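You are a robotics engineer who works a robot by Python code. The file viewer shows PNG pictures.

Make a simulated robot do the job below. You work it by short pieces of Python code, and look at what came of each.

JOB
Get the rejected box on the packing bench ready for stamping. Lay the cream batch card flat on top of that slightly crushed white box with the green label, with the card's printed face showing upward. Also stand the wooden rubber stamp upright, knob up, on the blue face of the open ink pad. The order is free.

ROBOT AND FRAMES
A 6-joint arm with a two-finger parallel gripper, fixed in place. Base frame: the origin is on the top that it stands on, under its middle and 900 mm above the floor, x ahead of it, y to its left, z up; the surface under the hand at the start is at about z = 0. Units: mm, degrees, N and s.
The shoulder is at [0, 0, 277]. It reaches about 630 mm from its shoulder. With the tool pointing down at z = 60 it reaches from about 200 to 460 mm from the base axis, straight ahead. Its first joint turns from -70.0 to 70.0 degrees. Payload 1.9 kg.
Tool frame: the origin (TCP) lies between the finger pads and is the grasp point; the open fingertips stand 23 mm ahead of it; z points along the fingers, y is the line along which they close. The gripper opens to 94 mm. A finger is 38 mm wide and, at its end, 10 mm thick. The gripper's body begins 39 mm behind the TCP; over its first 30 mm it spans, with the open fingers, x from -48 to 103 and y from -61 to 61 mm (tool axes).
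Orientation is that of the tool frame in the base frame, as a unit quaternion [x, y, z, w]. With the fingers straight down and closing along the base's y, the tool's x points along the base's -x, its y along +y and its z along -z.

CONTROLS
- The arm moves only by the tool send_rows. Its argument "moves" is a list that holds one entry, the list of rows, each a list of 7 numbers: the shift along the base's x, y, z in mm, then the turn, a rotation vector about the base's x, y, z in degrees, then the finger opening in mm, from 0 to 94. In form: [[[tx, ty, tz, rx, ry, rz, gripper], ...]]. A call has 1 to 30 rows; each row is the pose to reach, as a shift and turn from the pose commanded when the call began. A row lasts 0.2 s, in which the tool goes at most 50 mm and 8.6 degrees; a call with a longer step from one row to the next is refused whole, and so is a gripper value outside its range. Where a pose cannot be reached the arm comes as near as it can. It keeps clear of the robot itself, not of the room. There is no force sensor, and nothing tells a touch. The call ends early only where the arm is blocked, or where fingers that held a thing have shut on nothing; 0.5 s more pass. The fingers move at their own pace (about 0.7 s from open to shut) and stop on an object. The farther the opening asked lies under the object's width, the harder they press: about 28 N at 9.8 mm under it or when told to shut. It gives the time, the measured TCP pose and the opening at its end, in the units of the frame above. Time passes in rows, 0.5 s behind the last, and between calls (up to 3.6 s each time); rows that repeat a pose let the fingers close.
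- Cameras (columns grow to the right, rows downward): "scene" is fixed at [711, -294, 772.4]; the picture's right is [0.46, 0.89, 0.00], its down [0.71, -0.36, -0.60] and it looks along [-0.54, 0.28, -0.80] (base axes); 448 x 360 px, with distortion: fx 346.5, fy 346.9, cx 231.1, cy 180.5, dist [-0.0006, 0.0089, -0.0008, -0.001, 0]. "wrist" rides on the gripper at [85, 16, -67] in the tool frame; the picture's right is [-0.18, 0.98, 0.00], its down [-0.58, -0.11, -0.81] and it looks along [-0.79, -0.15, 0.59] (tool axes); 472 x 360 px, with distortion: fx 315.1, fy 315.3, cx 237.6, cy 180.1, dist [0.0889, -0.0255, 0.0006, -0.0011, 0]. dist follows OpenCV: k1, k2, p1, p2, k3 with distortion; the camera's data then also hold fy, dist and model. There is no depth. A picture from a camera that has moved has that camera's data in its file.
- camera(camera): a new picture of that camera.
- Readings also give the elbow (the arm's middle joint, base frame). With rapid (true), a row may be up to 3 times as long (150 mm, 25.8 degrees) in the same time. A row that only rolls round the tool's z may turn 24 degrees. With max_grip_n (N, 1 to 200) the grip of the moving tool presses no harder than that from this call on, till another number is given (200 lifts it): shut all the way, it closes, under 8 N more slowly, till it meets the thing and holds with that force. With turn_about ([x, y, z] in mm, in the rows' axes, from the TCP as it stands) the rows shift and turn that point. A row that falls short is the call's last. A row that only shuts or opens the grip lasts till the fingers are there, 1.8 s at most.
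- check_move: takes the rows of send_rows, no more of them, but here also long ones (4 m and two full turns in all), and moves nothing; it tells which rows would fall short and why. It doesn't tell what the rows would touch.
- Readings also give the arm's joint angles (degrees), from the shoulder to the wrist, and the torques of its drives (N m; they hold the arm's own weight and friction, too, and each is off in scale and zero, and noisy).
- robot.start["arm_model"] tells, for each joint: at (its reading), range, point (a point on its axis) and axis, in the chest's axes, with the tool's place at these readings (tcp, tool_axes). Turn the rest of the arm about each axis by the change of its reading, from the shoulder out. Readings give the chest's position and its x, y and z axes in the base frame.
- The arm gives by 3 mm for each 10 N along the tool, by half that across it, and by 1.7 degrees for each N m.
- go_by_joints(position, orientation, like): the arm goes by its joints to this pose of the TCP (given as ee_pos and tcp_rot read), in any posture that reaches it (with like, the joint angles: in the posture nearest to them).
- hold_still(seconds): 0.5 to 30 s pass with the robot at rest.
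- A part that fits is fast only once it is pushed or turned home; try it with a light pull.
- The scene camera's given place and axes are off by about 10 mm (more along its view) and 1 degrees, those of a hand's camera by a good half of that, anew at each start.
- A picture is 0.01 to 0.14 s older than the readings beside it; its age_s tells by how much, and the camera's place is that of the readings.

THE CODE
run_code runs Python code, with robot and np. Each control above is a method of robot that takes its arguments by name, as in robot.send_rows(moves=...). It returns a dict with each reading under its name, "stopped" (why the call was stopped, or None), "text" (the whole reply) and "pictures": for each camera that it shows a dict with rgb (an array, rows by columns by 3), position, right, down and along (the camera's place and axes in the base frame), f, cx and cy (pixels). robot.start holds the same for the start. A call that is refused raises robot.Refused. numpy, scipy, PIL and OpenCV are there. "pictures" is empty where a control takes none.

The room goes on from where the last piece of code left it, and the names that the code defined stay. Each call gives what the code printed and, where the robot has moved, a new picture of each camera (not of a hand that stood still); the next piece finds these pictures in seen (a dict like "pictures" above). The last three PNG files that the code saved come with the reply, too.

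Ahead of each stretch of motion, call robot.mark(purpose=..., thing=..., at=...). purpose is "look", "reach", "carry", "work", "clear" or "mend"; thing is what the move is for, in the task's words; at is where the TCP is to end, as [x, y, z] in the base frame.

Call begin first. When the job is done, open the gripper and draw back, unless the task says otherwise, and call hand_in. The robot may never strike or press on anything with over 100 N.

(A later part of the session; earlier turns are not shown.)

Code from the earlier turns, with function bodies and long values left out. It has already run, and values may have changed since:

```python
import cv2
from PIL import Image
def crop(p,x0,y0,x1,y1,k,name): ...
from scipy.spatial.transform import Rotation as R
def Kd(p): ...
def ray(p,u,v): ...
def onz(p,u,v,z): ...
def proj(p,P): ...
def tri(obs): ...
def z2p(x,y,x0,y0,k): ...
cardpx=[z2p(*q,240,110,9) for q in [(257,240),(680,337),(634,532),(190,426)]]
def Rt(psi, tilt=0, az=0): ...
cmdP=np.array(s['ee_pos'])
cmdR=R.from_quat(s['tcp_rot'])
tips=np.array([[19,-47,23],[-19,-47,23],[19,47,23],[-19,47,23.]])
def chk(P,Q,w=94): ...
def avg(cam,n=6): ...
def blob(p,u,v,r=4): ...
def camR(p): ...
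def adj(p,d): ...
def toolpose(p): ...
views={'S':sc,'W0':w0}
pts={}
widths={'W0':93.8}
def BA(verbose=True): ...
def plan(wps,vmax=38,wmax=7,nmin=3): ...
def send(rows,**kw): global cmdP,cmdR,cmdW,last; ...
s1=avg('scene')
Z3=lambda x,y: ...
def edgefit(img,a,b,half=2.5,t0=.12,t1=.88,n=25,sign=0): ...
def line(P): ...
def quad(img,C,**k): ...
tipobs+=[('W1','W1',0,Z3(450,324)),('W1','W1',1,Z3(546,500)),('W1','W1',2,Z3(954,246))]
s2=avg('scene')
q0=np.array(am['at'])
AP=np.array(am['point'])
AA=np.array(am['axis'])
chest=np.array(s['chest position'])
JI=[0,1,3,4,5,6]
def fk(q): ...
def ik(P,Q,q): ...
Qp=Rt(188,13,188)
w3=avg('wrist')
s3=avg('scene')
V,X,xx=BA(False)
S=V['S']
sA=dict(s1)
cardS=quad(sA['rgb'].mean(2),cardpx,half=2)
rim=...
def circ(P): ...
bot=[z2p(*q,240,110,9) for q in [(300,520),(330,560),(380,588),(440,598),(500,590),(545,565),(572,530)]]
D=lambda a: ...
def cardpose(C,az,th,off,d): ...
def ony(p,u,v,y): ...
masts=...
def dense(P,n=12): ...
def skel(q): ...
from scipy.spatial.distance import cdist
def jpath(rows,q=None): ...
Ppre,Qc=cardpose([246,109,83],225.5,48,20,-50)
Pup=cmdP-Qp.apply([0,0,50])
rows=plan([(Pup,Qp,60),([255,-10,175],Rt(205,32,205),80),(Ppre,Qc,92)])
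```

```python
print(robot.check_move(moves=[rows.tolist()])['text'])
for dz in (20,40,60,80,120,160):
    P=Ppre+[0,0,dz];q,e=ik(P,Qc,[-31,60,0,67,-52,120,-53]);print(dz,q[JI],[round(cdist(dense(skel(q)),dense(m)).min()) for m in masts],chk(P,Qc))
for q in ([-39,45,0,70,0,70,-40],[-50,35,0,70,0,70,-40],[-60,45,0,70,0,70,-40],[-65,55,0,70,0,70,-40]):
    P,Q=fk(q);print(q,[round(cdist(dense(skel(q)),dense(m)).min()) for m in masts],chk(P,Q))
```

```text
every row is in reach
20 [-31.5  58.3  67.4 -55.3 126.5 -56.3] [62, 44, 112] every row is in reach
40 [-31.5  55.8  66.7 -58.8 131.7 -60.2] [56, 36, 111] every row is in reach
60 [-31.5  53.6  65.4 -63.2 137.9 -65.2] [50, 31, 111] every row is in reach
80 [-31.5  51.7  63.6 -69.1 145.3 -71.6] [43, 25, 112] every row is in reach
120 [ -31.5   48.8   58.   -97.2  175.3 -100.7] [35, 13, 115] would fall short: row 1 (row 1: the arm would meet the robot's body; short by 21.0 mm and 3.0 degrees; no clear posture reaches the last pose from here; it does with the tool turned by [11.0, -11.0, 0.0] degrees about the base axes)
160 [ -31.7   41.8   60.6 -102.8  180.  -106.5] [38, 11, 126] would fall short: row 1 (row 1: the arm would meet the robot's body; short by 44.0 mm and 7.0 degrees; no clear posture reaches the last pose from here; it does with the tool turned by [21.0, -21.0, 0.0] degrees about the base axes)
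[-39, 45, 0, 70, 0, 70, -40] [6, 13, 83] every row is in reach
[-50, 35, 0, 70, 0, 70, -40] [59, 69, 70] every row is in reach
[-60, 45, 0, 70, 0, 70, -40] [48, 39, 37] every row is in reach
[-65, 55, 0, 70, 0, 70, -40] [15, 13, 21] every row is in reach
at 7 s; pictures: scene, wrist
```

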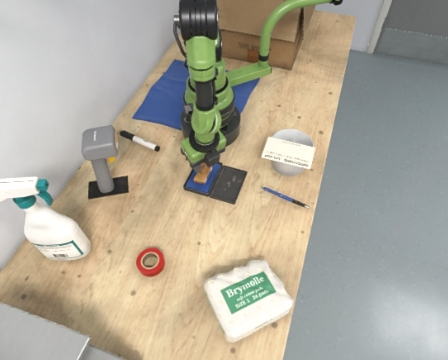

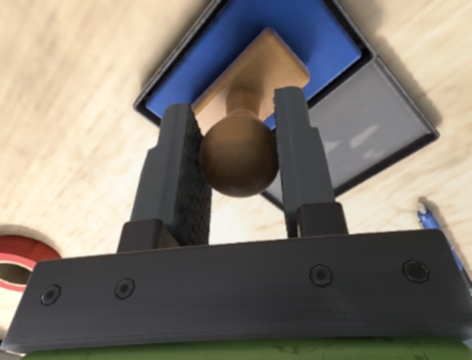

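```python
def chk2(wps):
    rr=[list(np.array(P)-cmdP)+list(np.degrees((Q*cmdR.inv()).as_rotvec()))+[94] for P,Q in wps]
    return robot.check_move(moves=[np.array(rr,float).tolist()])['text']
for j1,j2,j3 in [(-67,70,30),(-67,80,10),(-67,60,50),(-67,60,90),(-55,65,30),(-55,55,50),(-45,50,50),(-30,35,60)]:
    q=[j1,j2,0,j3,0,70,-40];P,Q=fk(q);print(q,skel(q)[[2,4]].round(0).tolist(),chk(P,Q))
for z in (300,325,350,375):
    E=onz(S,337,1,z);Q=Rt(180,80,180);print('end',E,chk2([([300,100,250],Rt(180,30,180)),(E+[80,0,0],Q),(E,Q)]))
for E in ([40,190,250],[0,180,250],[-10,180,200],[0,250,320],[47,212,350]):
    Q=Rt(190,80,190);E=np.array(E,float);print('post',E,chk2([([300,100,200],Rt(180,30,180)),(E+[100,20,0],Q),(E,Q)]))
```

```text
[-67, 70, 0, 30, 0, 70, -40] [[98.0, 231.0, 343.0], [178.0, 418.0, 332.0]] every row is in reach
[-67, 80, 0, 10, 0, 70, -40] [[101.0, 238.0, 298.0], [180.0, 424.0, 323.0]] every row is in reach
[-67, 60, 0, 50, 0, 70, -40] [[92.0, 217.0, 385.0], [170.0, 400.0, 339.0]] every row is in reach
[-67, 60, 0, 90, 0, 70, -40] [[92.0, 217.0, 385.0], [140.0, 329.0, 222.0]] every row is in reach
[-55, 65, 0, 30, 0, 70, -40] [[140.0, 200.0, 364.0], [257.0, 367.0, 371.0]] every row is in reach
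[-55, 55, 0, 50, 0, 70, -40] [[129.0, 184.0, 405.0], [245.0, 350.0, 376.0]] every row is in reach
[-45, 50, 0, 50, 0, 70, -40] [[151.0, 151.0, 424.0], [295.0, 295.0, 413.0]] every row is in reach
[-30, 35, 0, 60, 0, 70, -40] [[145.0, 84.0, 474.0], [322.0, 186.0, 481.0]] every row is in reach
end [  7.8 378.3 300. ] would fall short: row 2, 3 (row 2: joint 5 at its end (1 is at the shoulder); short by 66.0 mm and 9.0 degrees; no clear posture reaches the last pose from here)
end [ 45.9 341.7 325. ] would fall short: row 2, 3 (row 2: joint 5 at its end (1 is at the shoulder); short by 152.0 mm and 24.0 degrees; no clear posture reaches the last pose from here)
end [ 84.  305.1 350. ] would fall short: row 2, 3 (row 2: joint 5 at its end (1 is at the shoulder); short by 166.0 mm and 31.0 degrees; no clear posture reaches the last pose from here; it does with the tool turned by [2.0, 11.0, -10.0] degrees about the base axes)
end [122.  268.5 375. ] would fall short: row 2, 3 (row 2: joint 5 at its end (1 is at the shoulder); short by 168.0 mm and 36.0 degrees; no clear posture reaches the last pose from here; it does with the tool turned by [3.0, 0.0, -15.0] degrees about the base axes)
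post [ 40. 190. 250.] would fall short: row 2 (row 2: joint 5 at its end (1 is at the shoulder); short by 8.0 mm and 2.0 degrees; another posture of the arm reaches the last pose)
post [  0. 180. 250.] would fall short: row 3 (row 3: the arm would meet the robot's body; short by 20.0 mm and 0.0 degrees; no clear posture reaches the last pose from here)
post [-10. 180. 200.] would fall short: row 3 (row 3: the arm would meet the robot's body; short by 26.0 mm and 0.0 degrees; no clear posture reaches the last pose from here)
post [  0. 250. 320.] would fall short: row 2, 3 (row 2: joint 5 at its end (1 is at the shoulder); short by 78.0 mm and 14.0 degrees; no clear posture reaches the last pose from here)
post [ 47. 212. 350.] would fall short: row 2, 3 (row 2: joint 5 at its end (1 is at the shoulder); short by 120.0 mm and 24.0 degrees; no clear posture reaches the last pose from here; it does with the tool turned by [0.0, 11.0, -10.0] degrees about the base axes)
at 7 s; pictures: scene, wrist
```

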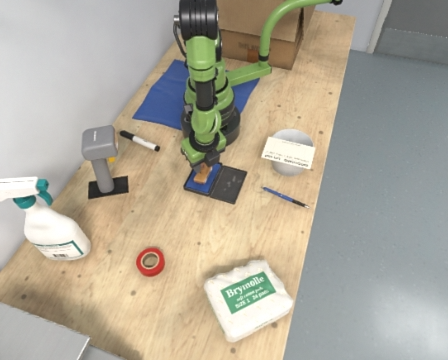

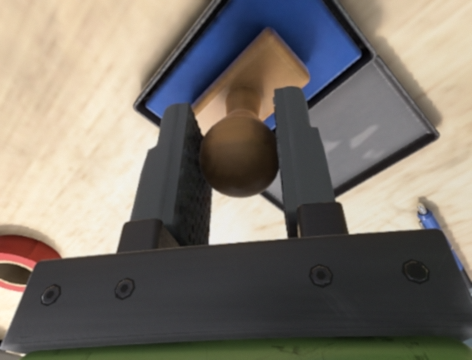

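```python
robot.mark(purpose='clear',thing='wooden rubber stamp',at=(cmdP-Qp.apply([0,0,50])).tolist())
up=-Qp.apply([0,0,1.])
send([[0,0,-.8,0,0,0,0],[0,0,-.8,0,0,0,56],np.r_[up*10,0,0,0,60],np.r_[up*32,0,0,0,64],np.r_[up*50,0,0,0,68]])
Ppre,Qc=cardpose([246,109,83],225.5,48,18,-45)
robot.mark(purpose='reach',thing='cream batch card',at=Ppre.tolist())
send(plan([([252,-10,168],Rt(205,32,205),82),(Ppre,Qc,92)]))
w4=avg('wrist');s4=avg('scene')
crop(w4,0,0,472,360,3,'a.png');crop(s4,160,60,400,240,5,'b.png')
```

```text
5 rows; cmd [178.4 -98.4 131. ] stopped None
time: 8.8
ee_pos: [177.4, -97.0, 131.0]
tcp_rot: [-0.069, 0.991, -0.007, -0.113]
width: 68.4
joint angles: [23.3, 32.0, 0.0, 132.7, -22.7, 31.6, -25.6]
joint torques: [-0.41, -5.11, -0.47, -0.81, 0.09, 0.24, -0.11]
elbow: [145.6, -65.5, 481.7]
joints allow a turn about the tool's z of: [190.0, -140.0]
chest position: [0.2, 0.2, 277.4]
chest axes: [[1.0, 0.0, 0.0], [0.0, 1.0, 0.0], [0.0, 0.0, 1.0]]
10 rows; cmd [261.8 125.  156.9] stopped None
time: 11.2
ee_pos: [262.0, 125.1, 157.3]
tcp_rot: [-0.351, 0.842, -0.159, -0.377]
width: 90.7
joint angles: [-31.7, 61.1, 0.0, 68.6, -51.6, 120.4, -51.6]
joint torques: [-0.58, -7.04, -0.5, -1.69, -0.08, 0.42, -0.11]
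elbow: [203.8, 123.4, 379.6]
joints allow a turn about the tool's z of: [220.0, -120.0]
chest position: [0.2, 0.2, 277.4]
chest axes: [[1.0, 0.0, 0.0], [0.0, 1.0, 0.0], [0.0, 0.0, 1.0]]
at 11 s; pictures: scene, wrist, a.png, b.png
```

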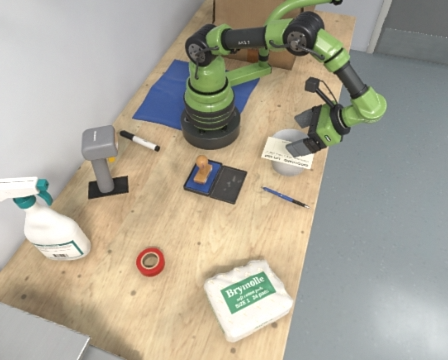

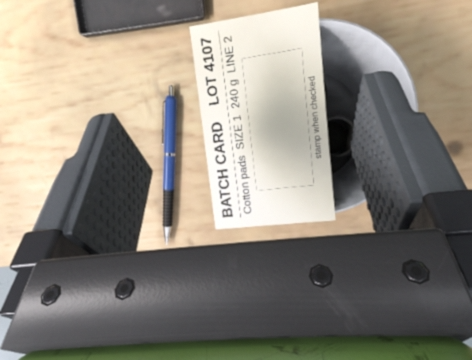

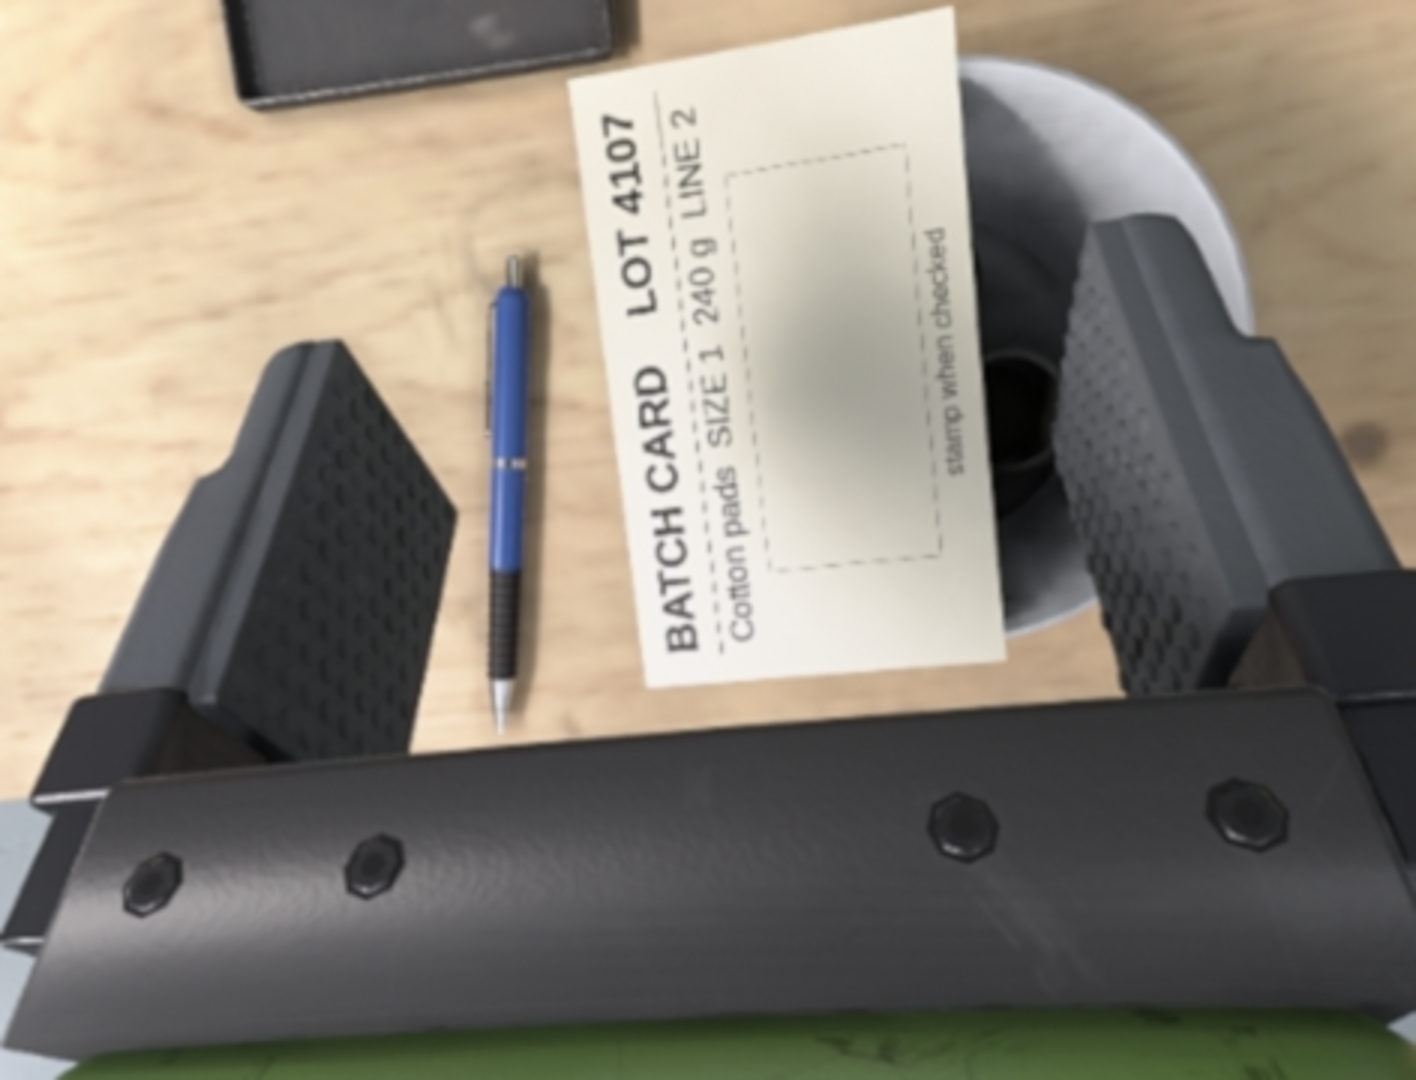

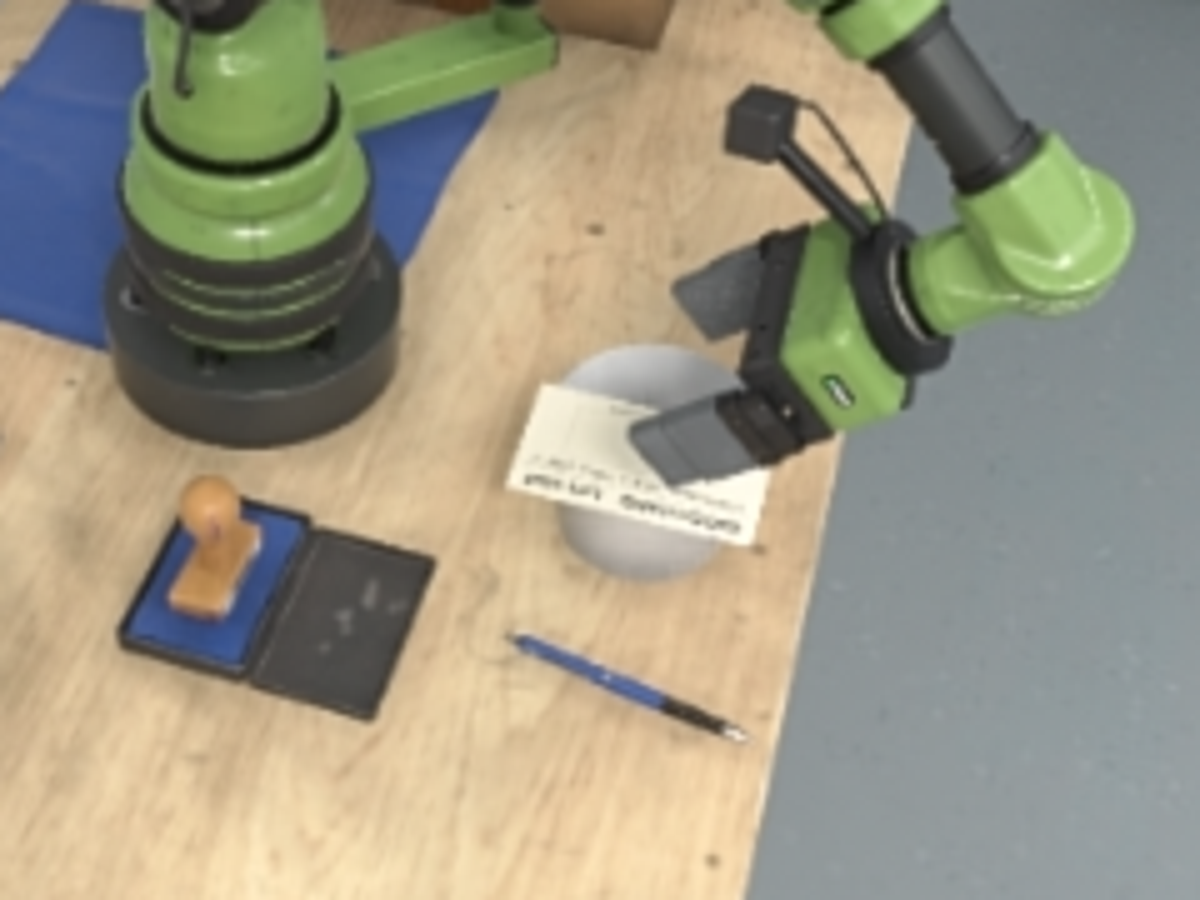

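```python
views['W4']=w4;widths['W4']=90.7
cardS=[z2p(*q,250,118,14) for q in [(256,260),(918,411),(843,716),(153,551)]]
cardW=[Z3(951,5),Z3(1005,659),Z3(646,688),Z3(568,80)]
for i in range(4):pts['c%d'%i]=dict(z=None,obs={'S':cardS[i],'W4':cardW[i]},sig=.5)
pts['k6']['obs']['W4']=blob(w4,*Z3(1365,441),11)
pts['pen']=dict(z=None,obs={'S':z2p(372,768,240,110,9),'W4':Z3(510,464)},sig=.7)
tipobs+=[('W4','W4',0,Z3(340,339)),('W4','W4',1,Z3(457,512)),('W4','W4',2,Z3(1093,224))]
V,X,xx=BA()
c=np.array([X['c%d'%i] for i in range(4)]);zc=c[:,2].mean()
for z in(zc-3,zc,zc+3):
    c=np.array([onz(V['W4'],*q,z) for q in cardW]);print(c.mean(0),[round(np.linalg.norm(c[i]-c[(i+1)%4]),1) for i in range(4)],np.degrees(np.arctan2(*(c[1]-c[0]+c[2]-c[3])[1::-1])))
print(circ([onz(V['W4'],*Z3(*q),zc) for q in [(962,55),(1050,66),(1130,104),(1200,174),(1240,255),(1255,325),(1090,606),(1010,637)]]),circ([onz(V['S'],*q,zc) for q in rim]))
P,T=toolpose(w4);im=Image.fromarray(s4['rgb'].astype(np.uint8)).crop((250,95,340,185)).resize((1080,1080),Image.BICUBIC);a=np.array(im)
for u,v in proj(V['S'],P+T.apply(np.sign(tips)*[18.2,46.4,22.6])):cv2.circle(a,(int((u-250+.5)*12),int((v-95+.5)*12)),4,(255,0,0),-1)
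Image.fromarray(a).save('a.png')
```

```text
k1 [ 379.6 -364.4    0. ] {'S': [0.1, 0.1], 'W0': [-0.1, -0.0], 'W1': [0.0, 0.0]}
k2 [423.3  48.2  -0.1] {'S': [0.0, -0.2], 'W0': [-0.0, 0.1]}
k3 [ 336.4 -189.1   -0. ] {'S': [-0.0, -0.0], 'W1': [-0.0, 0.0]}
k4 [ 177.8 -303.1   -0.2] {'S': [0.0, -0.0], 'W1': [0.3, -0.2], 'W2': [-0.2, 0.2]}
k6 [172.2 234.8   0.2] {'S': [-13.2, 5.9], 'W4': [0.2, 0.2]}
lab0 [ 481.6 -200.8   66.2] {'S': [-0.0, 0.0], 'W0': [0.0, 0.0]}
lab1 [ 482.5 -101.    53.6] {'S': [-0.0, 0.0], 'W0': [0.0, 0.0]}
lab2 [ 534.3 -101.2   62.6] {'S': [-0.0, 0.0], 'W0': [0.0, 0.0]}
lab3 [ 533.6 -201.2   65.4] {'S': [-0.1, 0.0], 'W0': [0.1, 0.0]}
pad0 [106.7 -84.1  12.1] {'S': [0.2, 0.1], 'W1': [-0.2, -0.1], 'W2': [0.2, 0.1]}
pad1 [151.7 -41.3  13. ] {'S': [-0.5, -0.0], 'W1': [-0.2, 0.0], 'W3': [0.2, 0.0]}
pad2 [ 221.8 -112.9   12.1] {'S': [0.3, -0.2], 'W1': [-0.1, -0.0]}
pad3 [ 176.7 -156.6   11.3] {'S': [0.6, -0.0], 'W1': [0.1, 0.2], 'W2': [0.3, -0.7], 'W3': [-0.4, 0.4]}
knob [ 113.6 -184.5   60.5] {'S': [-0.2, 0.1], 'W1': [0.0, 0.0]}
c0 [167.6  95.3  71.2] {'S': [-0.1, -0.0], 'W4': [-0.0, 0.0]}
c1 [259.5 186.3  73. ] {'S': [0.6, -0.1], 'W4': [-0.0, -0.1]}
c2 [313.6 131.9  73.9] {'S': [0.6, -0.0], 'W4': [-0.0, -0.1]}
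c3 [222.5  41.   72.3] {'S': [-0.0, -0.0], 'W4': [-0.0, 0.0]}
pen [311.5  58.5   2.8] {'S': [0.7, 0.2], 'W4': [-0.0, -0.2]}
tip W0 W0 0 [ 0.2 -0. ]
tip W0 W0 1 [0.1 0.1]
tip W0 W0 2 [-0.2 -0.4]
tip W0 W0 3 [-0.   1.2]
tip S W0 1 [-0.6 -0. ]
tip S W0 3 [-0.4 -0. ]
tip W1 W1 0 [-0.1  0. ]
tip W1 W1 1 [-0.2 -0.2]
tip W1 W1 2 [0.8 0. ]
tip W4 W4 0 [0.2 0.2]
tip W4 W4 1 [-0.1 -0.6]
tip W4 W4 2 [-0.8 -0.1]
cost 109.49899214340304 scene [3.79, -3.04, 22.76, -1.24, -0.21, 0.06] wrist [-0.56, -1.36, -8.14, -0.34, -0.25, 0.1] [90.1 18.2 22.6  1.1]
[241.1 113.5  69.6] [np.float64(130.9), np.float64(78.3), np.float64(130.9), np.float64(78.1)] 44.80374899862588
[241.1 113.8  72.6] [np.float64(128.9), np.float64(77.2), np.float64(129.0), np.float64(77.0)] 44.80374899862588
[241.1 114.   75.6] [np.float64(127.0), np.float64(76.0), np.float64(127.1), np.float64(75.8)] 44.80374899862588
(array([221.3, 136.9]), np.float64(58.364266238288934)) (array([221.7, 136.9]), np.float64(56.01726146364807))
at 11 s; pictures: a.png
```

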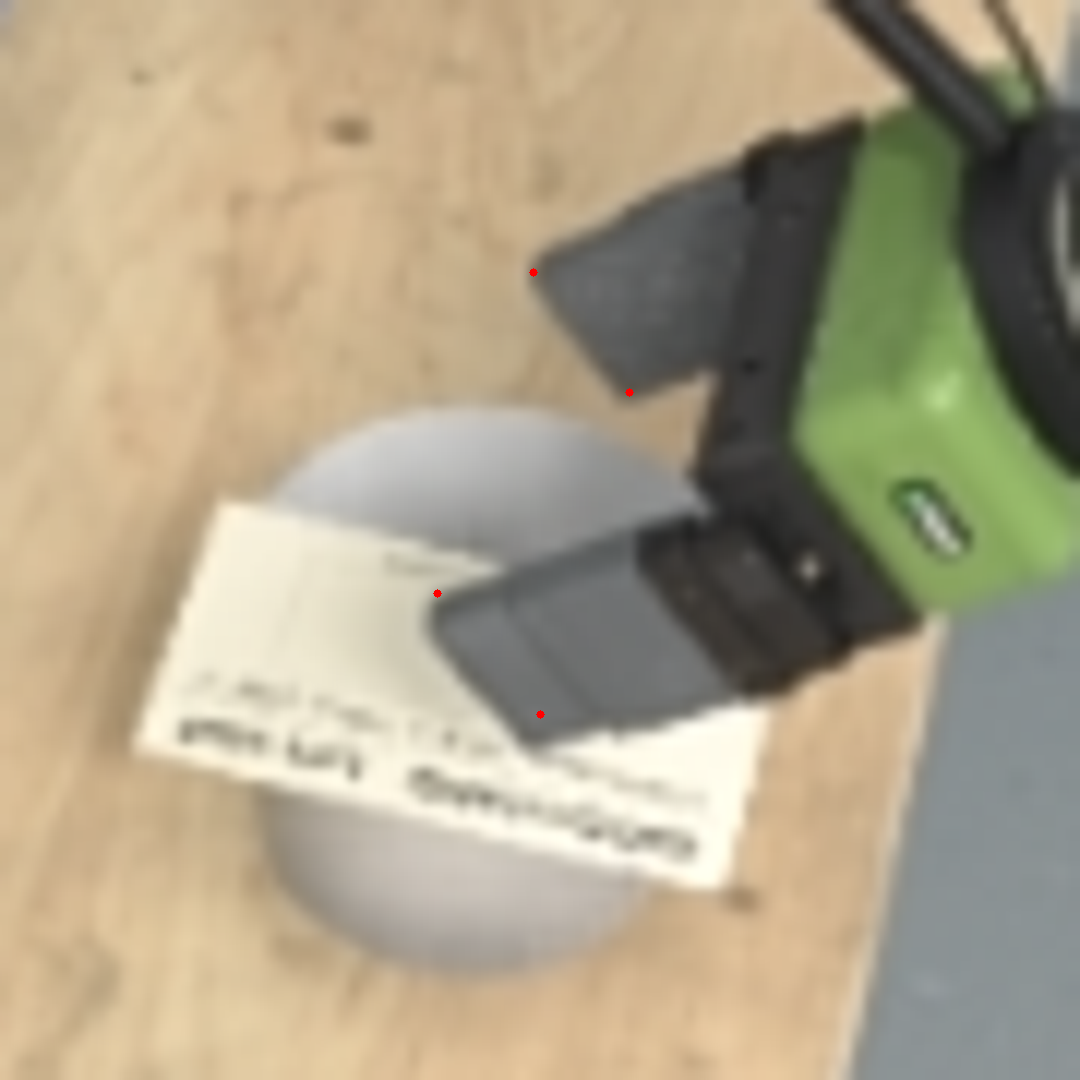

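```python
del pts['k6']['obs']['W4']
tipobs+=[('S','W4',2,z2p(527,275,250,95,12)),('S','W4',3,z2p(627,402,250,95,12))]
V,X,xx=BA()
c=np.array([X['c%d'%i] for i in range(4)]);zc=c[:,2].mean()
c=np.array([onz(V['W4'],*q,zc) for q in cardW]);print(c.mean(0),[round(np.linalg.norm(c[i]-c[(i+1)%4]),1) for i in range(4)],np.degrees(np.arctan2(*(c[1]-c[0]+c[2]-c[3])[1::-1])))
cc,cr=circ([onz(V['W4'],*Z3(*q),zc) for q in [(962,55),(1050,66),(1130,104),(1200,174),(1240,255),(1255,325),(1090,606),(1010,637)]]);print(cc,cr)
Cc=c.mean(0);print('cup centre in card axes',(cc-Cc[:2])@D(44.8)[:2],(cc-Cc[:2])@D(134.8)[:2])
```

```text
k1 [ 380.3 -364.6   -0. ] {'S': [-0.0, -0.0], 'W0': [-0.1, 0.0], 'W1': [0.0, -0.0]}
k2 [423.5  48.7  -0.1] {'S': [-0.2, -0.1], 'W0': [0.1, 0.1]}
k3 [ 336.7 -188.9   -0. ] {'S': [-0.0, -0.0], 'W1': [-0.0, 0.0]}
k4 [ 177.9 -303.3   -0.2] {'S': [0.0, -0.0], 'W1': [0.3, -0.1], 'W2': [-0.2, 0.2]}
lab0 [ 482.6 -200.9   65.8] {'S': [0.1, -0.0], 'W0': [-0.0, -0.0]}
lab1 [ 483.3 -100.7   53.3] {'S': [-0.0, 0.0], 'W0': [0.0, 0.0]}
lab2 [ 535.3 -101.    62.3] {'S': [0.0, -0.0], 'W0': [-0.0, -0.0]}
lab3 [ 534.7 -201.3   65. ] {'S': [-0.0, 0.0], 'W0': [0.0, 0.0]}
pad0 [106.3 -84.2  12.7] {'S': [0.0, 0.4], 'W1': [-0.2, -0.1], 'W2': [0.2, 0.1]}
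pad1 [151.3 -41.4  13.7] {'S': [-0.7, 0.2], 'W1': [-0.1, 0.0], 'W3': [0.2, -0.0]}
pad2 [ 221.6 -112.7   12.4] {'S': [0.2, -0.1], 'W1': [-0.1, -0.0]}
pad3 [ 176.4 -156.5   11.8] {'S': [0.6, -0.0], 'W1': [0.1, 0.1], 'W2': [0.3, -0.7], 'W3': [-0.4, 0.4]}
knob [ 113.3 -184.5   61. ] {'S': [-0.1, 0.0], 'W1': [0.0, 0.0]}
c0 [169.1  95.3  74.7] {'S': [0.1, 0.1], 'W4': [0.0, -0.0]}
c1 [259.5 185.2  76.2] {'S': [-0.1, 0.0], 'W4': [0.0, 0.0]}
c2 [313.4 131.6  75.8] {'S': [0.1, -0.0], 'W4': [-0.0, -0.0]}
c3 [223.1  41.3  74.4] {'S': [0.0, 0.0], 'W4': [0.0, -0.0]}
pen [311.6  58.5   5. ] {'S': [0.4, 0.1], 'W4': [-0.0, -0.1]}
tip W0 W0 0 [ 0.2 -0.1]
tip W0 W0 1 [0.1 0. ]
tip W0 W0 2 [-0.2 -0.3]
tip W0 W0 3 [-0.   1.3]
tip S W0 1 [-0.1 -0.3]
tip S W0 3 [-0.1  0. ]
tip W1 W1 0 [-0.1 -0. ]
tip W1 W1 1 [-0.3 -0.2]
tip W1 W1 2 [0.9 0.1]
tip W4 W4 0 [0.2 0.1]
tip W4 W4 1 [-0.  -0.7]
tip W4 W4 2 [-0.8 -0.1]
tip S W4 2 [0.3 0.5]
tip S W4 3 [-0.2 -0.1]
cost 17.353996943769985 scene [1.21, 1.39, 19.36, -0.9, -0.02, -0.09] wrist [-0.5, -1.3, -8.49, -0.35, -0.27, 0.06] [88.7 18.3 22.5  1.2]
[241.4 113.5  75.3] [np.float64(127.4), np.float64(76.3), np.float64(127.6), np.float64(76.1)] 44.88703272783296
[221.9 136.3] 57.66795334269299
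cup centre in card axes 2.182644364707488 29.929386482464945
at 11 s; pictures: none, as the robot has not moved
```

```python
Pc,Qc=cardpose(Cc,224.9,48,32,7)
robot.mark(purpose='reach',thing='cream batch card',at=Pc.tolist())
rows=plan([(Pc+[0,0,20],Qc,92),(Pc,Qc,92)],vmax=20);rows=np.vstack([rows,np.r_[rows[-1,:6],68]])
send(rows,max_grip_n=4)
w5=avg('wrist');s5=avg('scene')
crop(w5,0,0,472,360,3,'a.png');crop(s5,240,90,360,200,9,'b.png')
```

```text
7 rows; cmd [267.3 139.3  97.2] stopped None
time: 14.6
ee_pos: [266.0, 138.3, 99.3]
tcp_rot: [-0.349, 0.844, -0.156, -0.375]
width: 75.7
joint angles: [-32.6, 73.4, 0.0, 58.6, -48.4, 117.0, -48.3]
joint torques: [-0.24, -7.87, -0.49, -1.32, -0.07, 0.38, -0.08]
elbow: [213.2, 135.2, 326.3]
joints allow a turn about the tool's z of: [220.0, -120.0]
chest position: [0.2, 0.2, 277.4]
chest axes: [[1.0, 0.0, 0.0], [0.0, 1.0, 0.0], [0.0, 0.0, 1.0]]
at 15 s; pictures: scene, wrist, a.png, b.png
```

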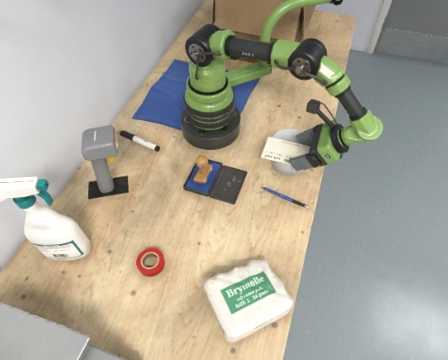

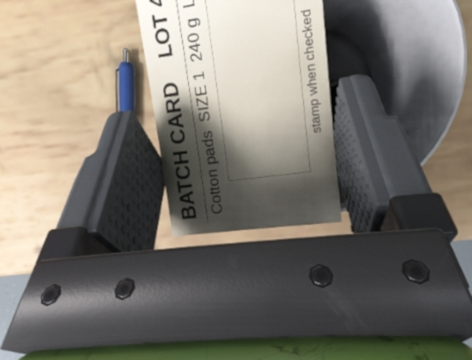

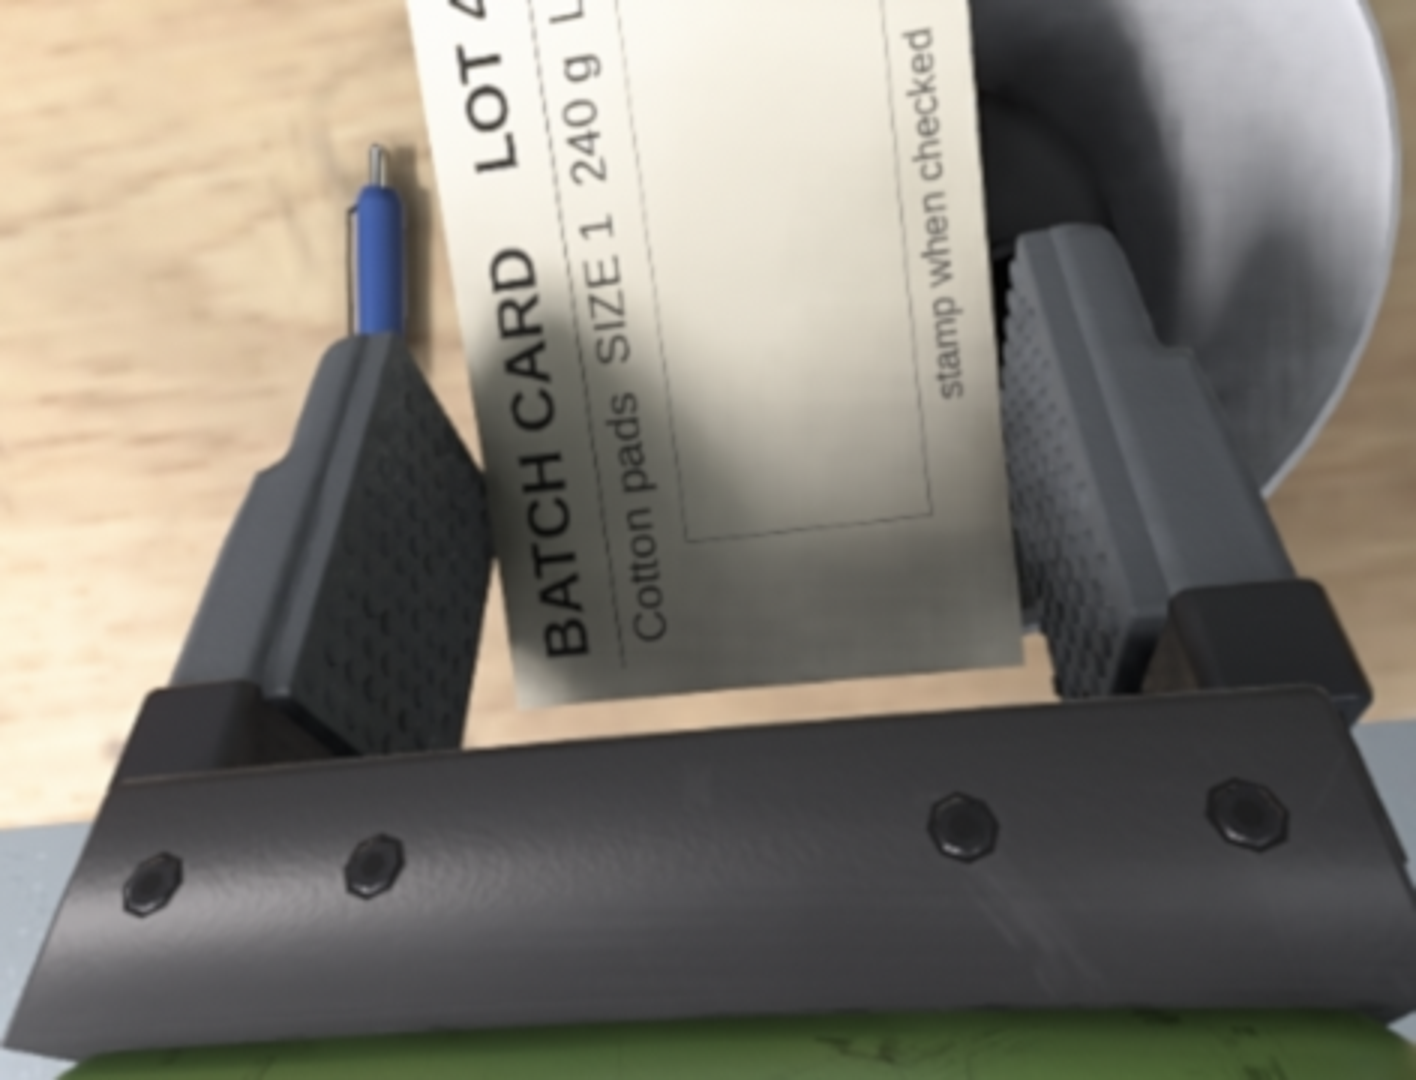

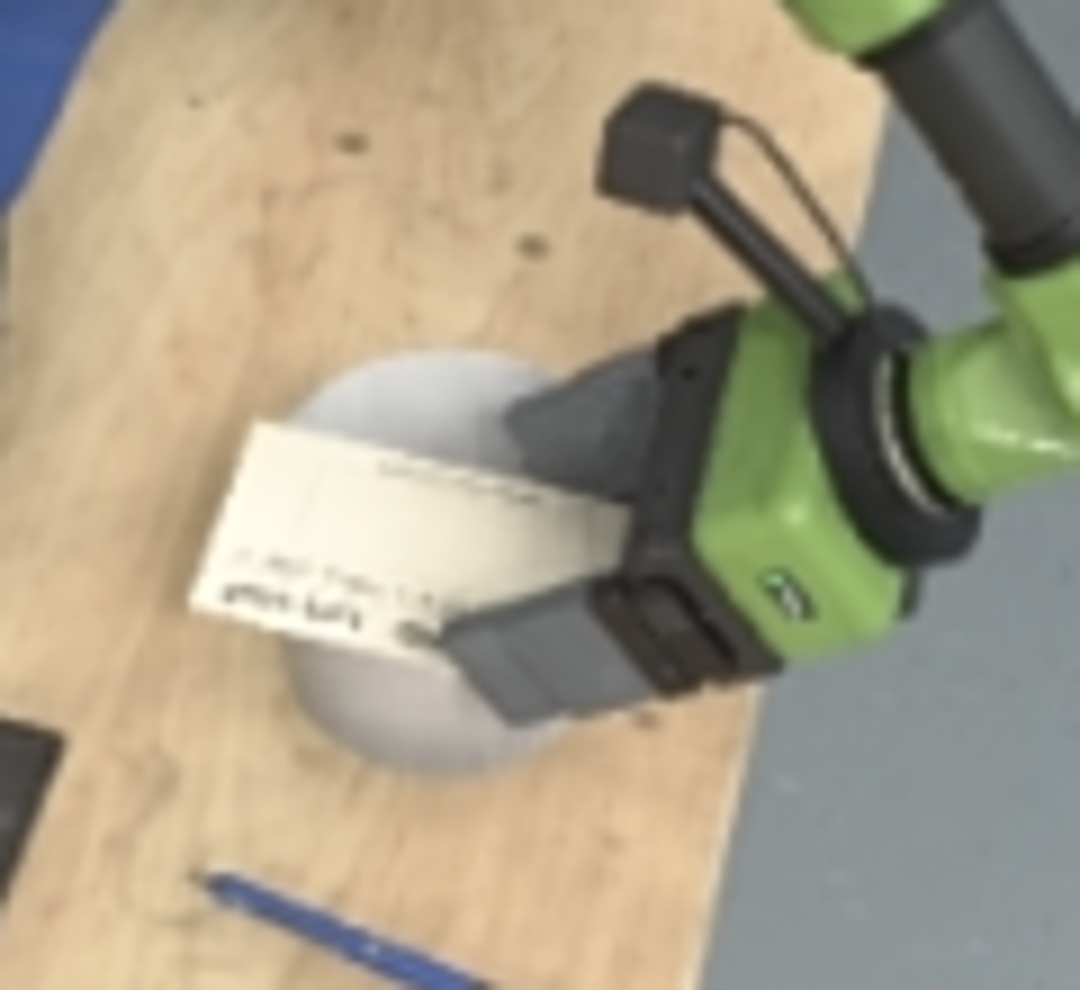

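```python
def wcal(p): return adj(p,xx[6:12])
W5=wcal(w5)
for z in (74,75.3,77):
    a,b=onz(W5,*Z3(519,708),z),onz(W5,*Z3(1024,665),z);print(a,b,np.linalg.norm(a-b))
P5,T5=toolpose(w5);print('low corners',P5+T5.apply([[-18.5,-38,22.7],[-18.5,38,22.7]]))
Pb,Qb=cardpose([510,-153,72],293,48,30.5,5)
robot.mark(purpose='carry',thing='cream batch card',at=Pb.tolist())
send([[0,0,5,0,0,0,68],[0,0,16,0,0,0,68],[1,-1,27,0,0,0,68]])
w6=avg('wrist');s6=avg('scene')
crop(w6,0,0,472,360,3,'a.png');crop(s6,240,90,360,200,9,'b.png')
```

```text
[313.7 131.   74. ] [260.  185.3  74. ] 76.40107506197016
[313.1 131.2  75.3] [259.9 184.9  75.3] 75.68699978305816
[312.3 131.3  77. ] [259.7 184.4  77. ] 74.75320903371161
low corners [[291.  109.1  67.2]
 [237.5 163.1  67.1]]
3 rows; cmd [268.3 138.3 124.2] stopped None
time: 15.9
ee_pos: [267.6, 137.7, 125.4]
tcp_rot: [-0.348, 0.844, -0.155, -0.376]
width: 76.3
joint angles: [-32.4, 68.9, 0.0, 60.7, -50.7, 120.7, -51.0]
joint torques: [-0.34, -7.98, -0.47, -1.7, -0.18, 0.43, -0.12]
elbow: [209.5, 132.3, 346.4]
joints allow a turn about the tool's z of: [220.0, -120.0]
chest position: [0.2, 0.2, 277.4]
chest axes: [[1.0, 0.0, 0.0], [0.0, 1.0, 0.0], [0.0, 0.0, 1.0]]
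at 16 s; pictures: scene, wrist, a.png, b.png
```

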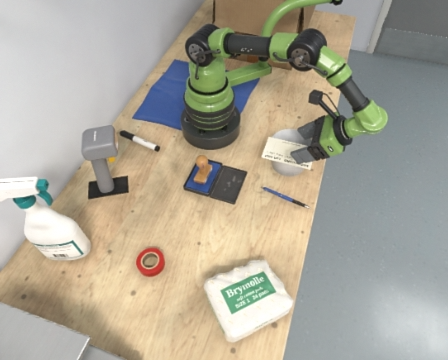

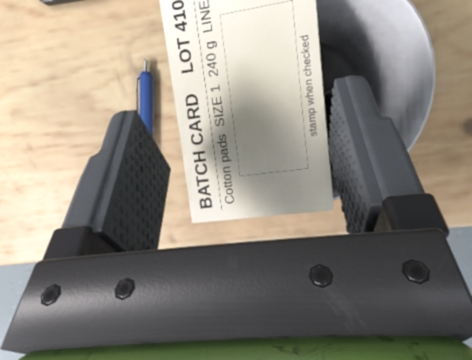

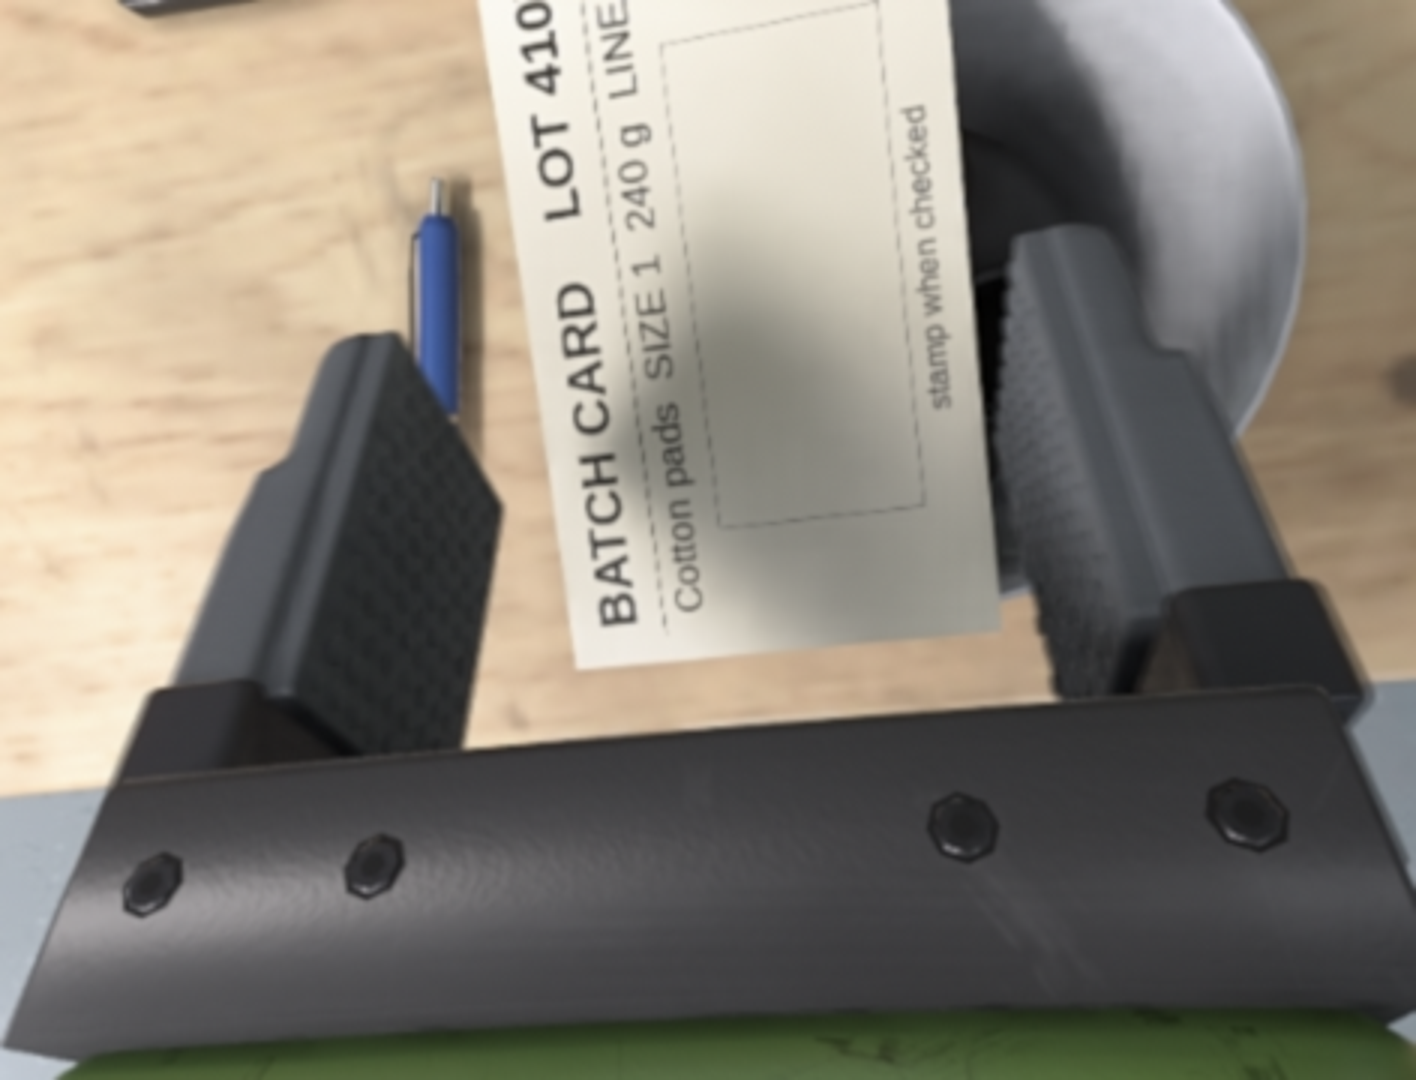

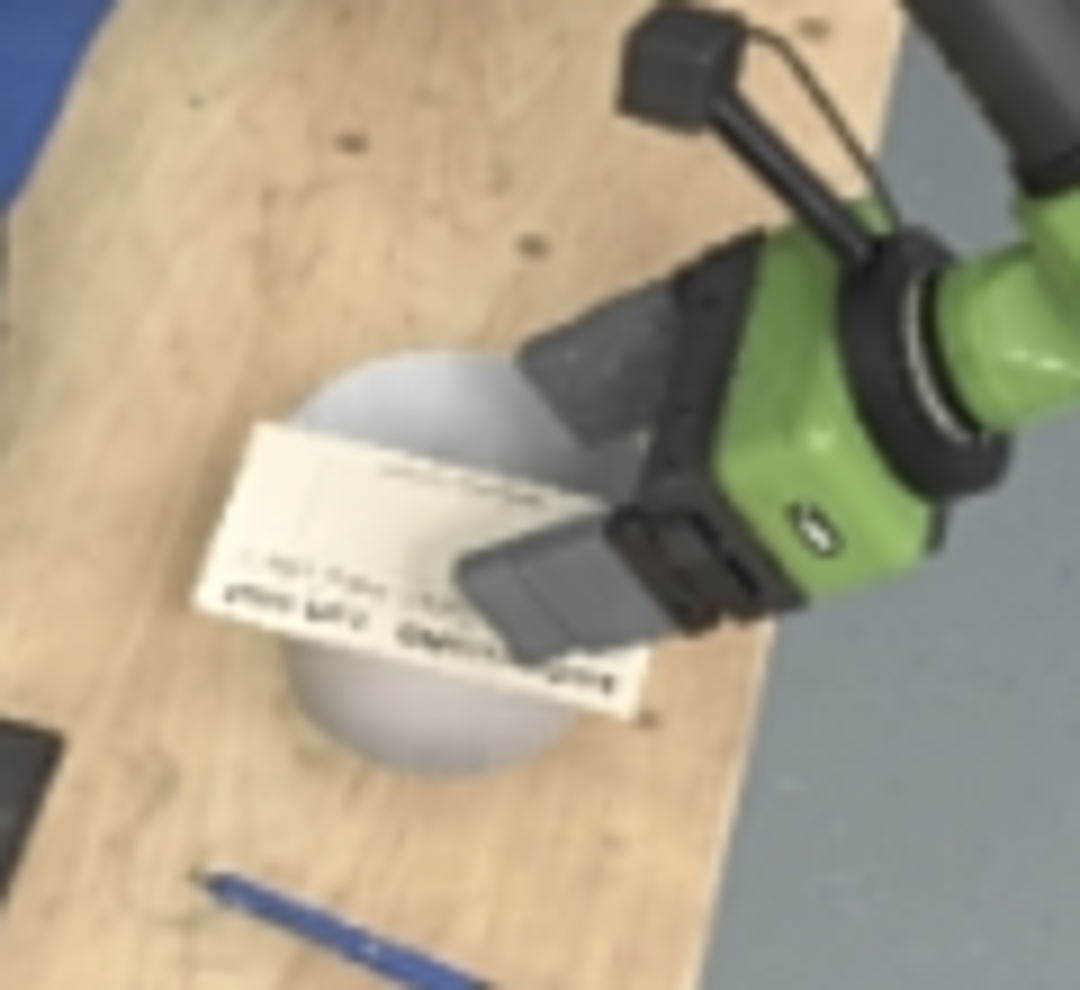

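```python
r=robot.camera(camera='wrist');print(r['text']);print({k:v for k,v in r.items() if k not in('pictures','text')})
w7=r['pictures']['wrist']
W6=wcal(w6)
for z in (74,75.3):
    a,b=onz(W6,*Z3(576,668),z),onz(W6,*Z3(1000,630),z);e,f=onz(W6,*Z3(479,0),z),onz(W6,*Z3(947,0),z);print(a,b,np.linalg.norm(a-b),np.degrees(np.arctan2(*(a-e+b-f)[1::-1])))
for nm,p in (('w4',w4),('w5',w5),('w6',w6),('w7',w7),('seen',seen['wrist'])):
    print(nm,toolpose(p)[0])
ims=[np.asarray(p['rgb']).astype(np.uint8) for p in (w5,w6,w7)]
Image.fromarray(np.vstack([i[60:240,60:420] for i in ims])).resize((1080,1620),Image.BICUBIC).save('a.png')
```

```text
taken
{'stopped': None, 'taken': ''}
[314.1 130.3  74. ] [260.4 184.4  74. ] 76.18938475078686 44.63910021423606
[313.6 130.4  75.3] [260.3 184.   75.3] 75.5948436853355 44.63910021423605
w4 [261.5 126.3 157.4]
w5 [267.4 139.2  96.1]
w6 [268.  137.3 123.6]
w7 [268.  137.3 123.6]
seen [268.  137.3 123.6]
at 16 s; pictures: a.png
```

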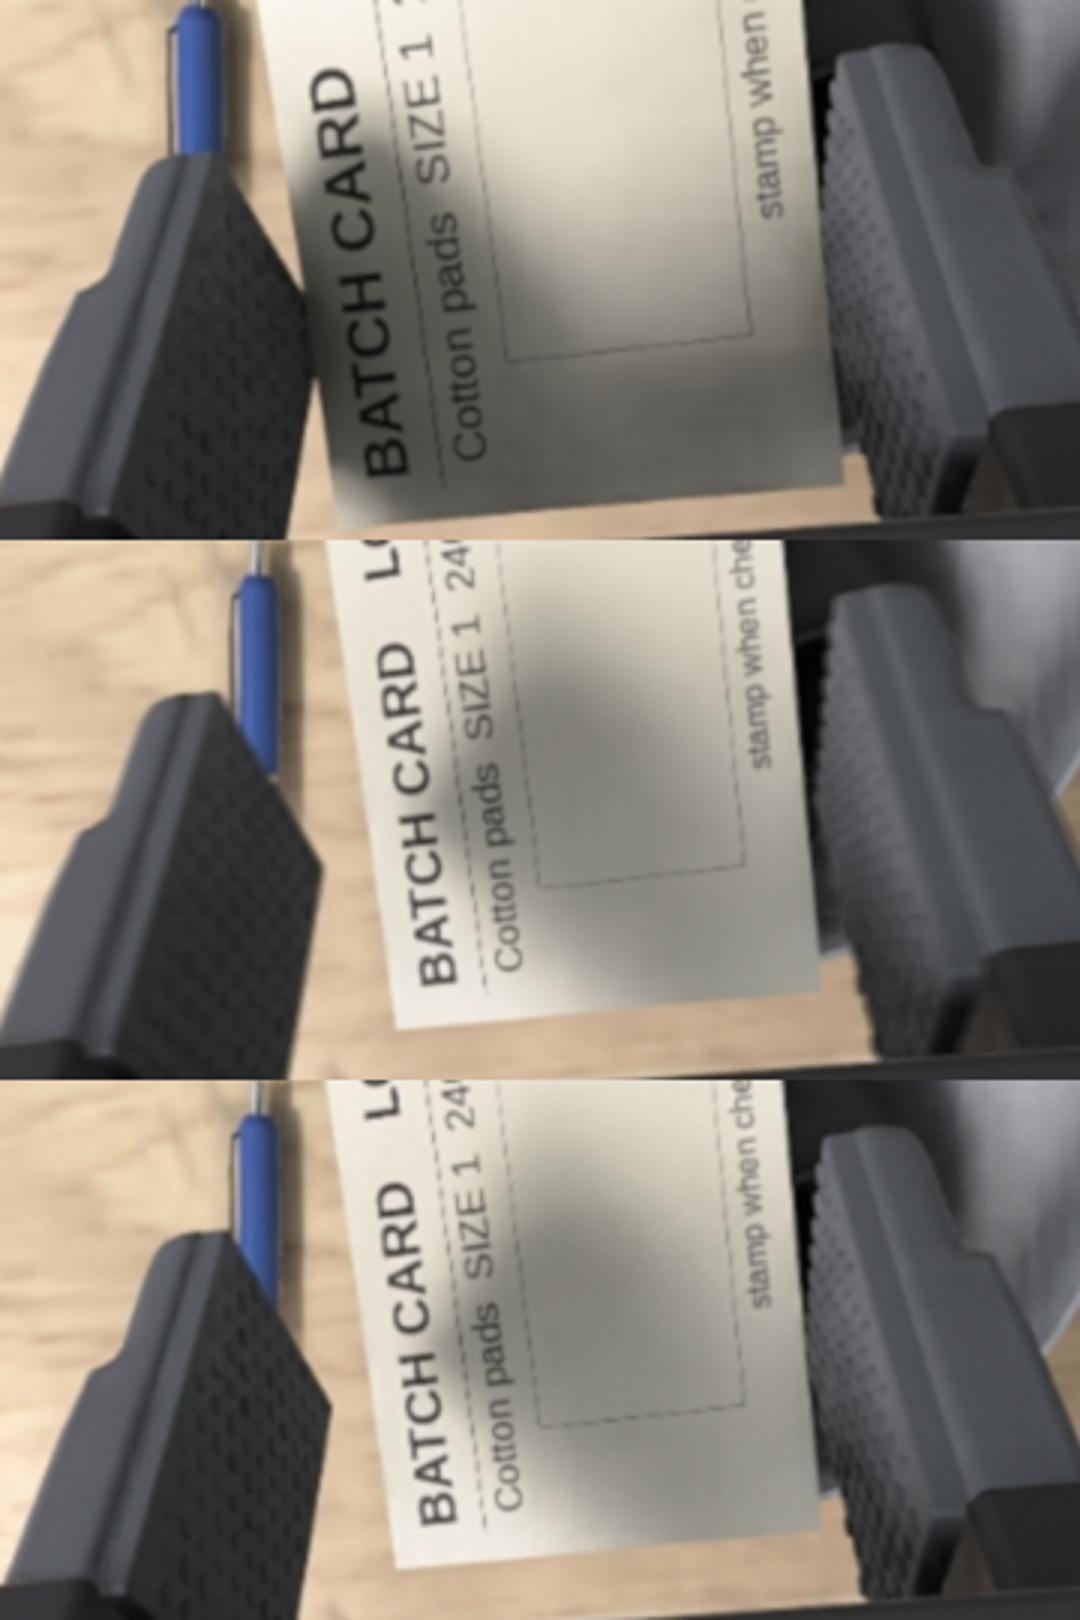

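```python
Cc2=Cc+[.3,-.7,0]
Pc,Qc=cardpose(Cc2,224.8,48,32,6.5)
robot.mark(purpose='mend',thing='cream batch card',at=Pc.tolist())
dP=Pc-cmdP;dR=np.degrees((Qc*cmdR.inv()).as_rotvec())
rows=[np.r_[dP*f,dR*f,88] for f in (.1,.3,.55,.83,1)]+[np.r_[dP,dR,66]]
send(rows,max_grip_n=10)
w5=avg('wrist');s5=avg('scene')
crop(w5,0,0,472,360,3,'a.png');print(toolpose(w5)[0])
```

```text
6 rows; cmd [267.6 138.5  97.7] stopped None
time: 19.1
ee_pos: [266.9, 139.5, 97.0]
tcp_rot: [-0.349, 0.844, -0.156, -0.376]
width: 75.3
joint angles: [-32.5, 73.6, 0.0, 58.1, -48.8, 117.6, -48.7]
joint torques: [-0.29, -7.84, -0.45, -1.4, -0.09, 0.41, -0.09]
elbow: [216.0, 136.6, 326.7]
joints allow a turn about the tool's z of: [220.0, -120.0]
chest position: [0.2, 0.2, 277.4]
chest axes: [[1.0, 0.0, 0.0], [0.0, 1.0, 0.0], [0.0, 0.0, 1.0]]
[267.2 139.2  97.6]
at 19 s; pictures: scene, wrist, a.png
```

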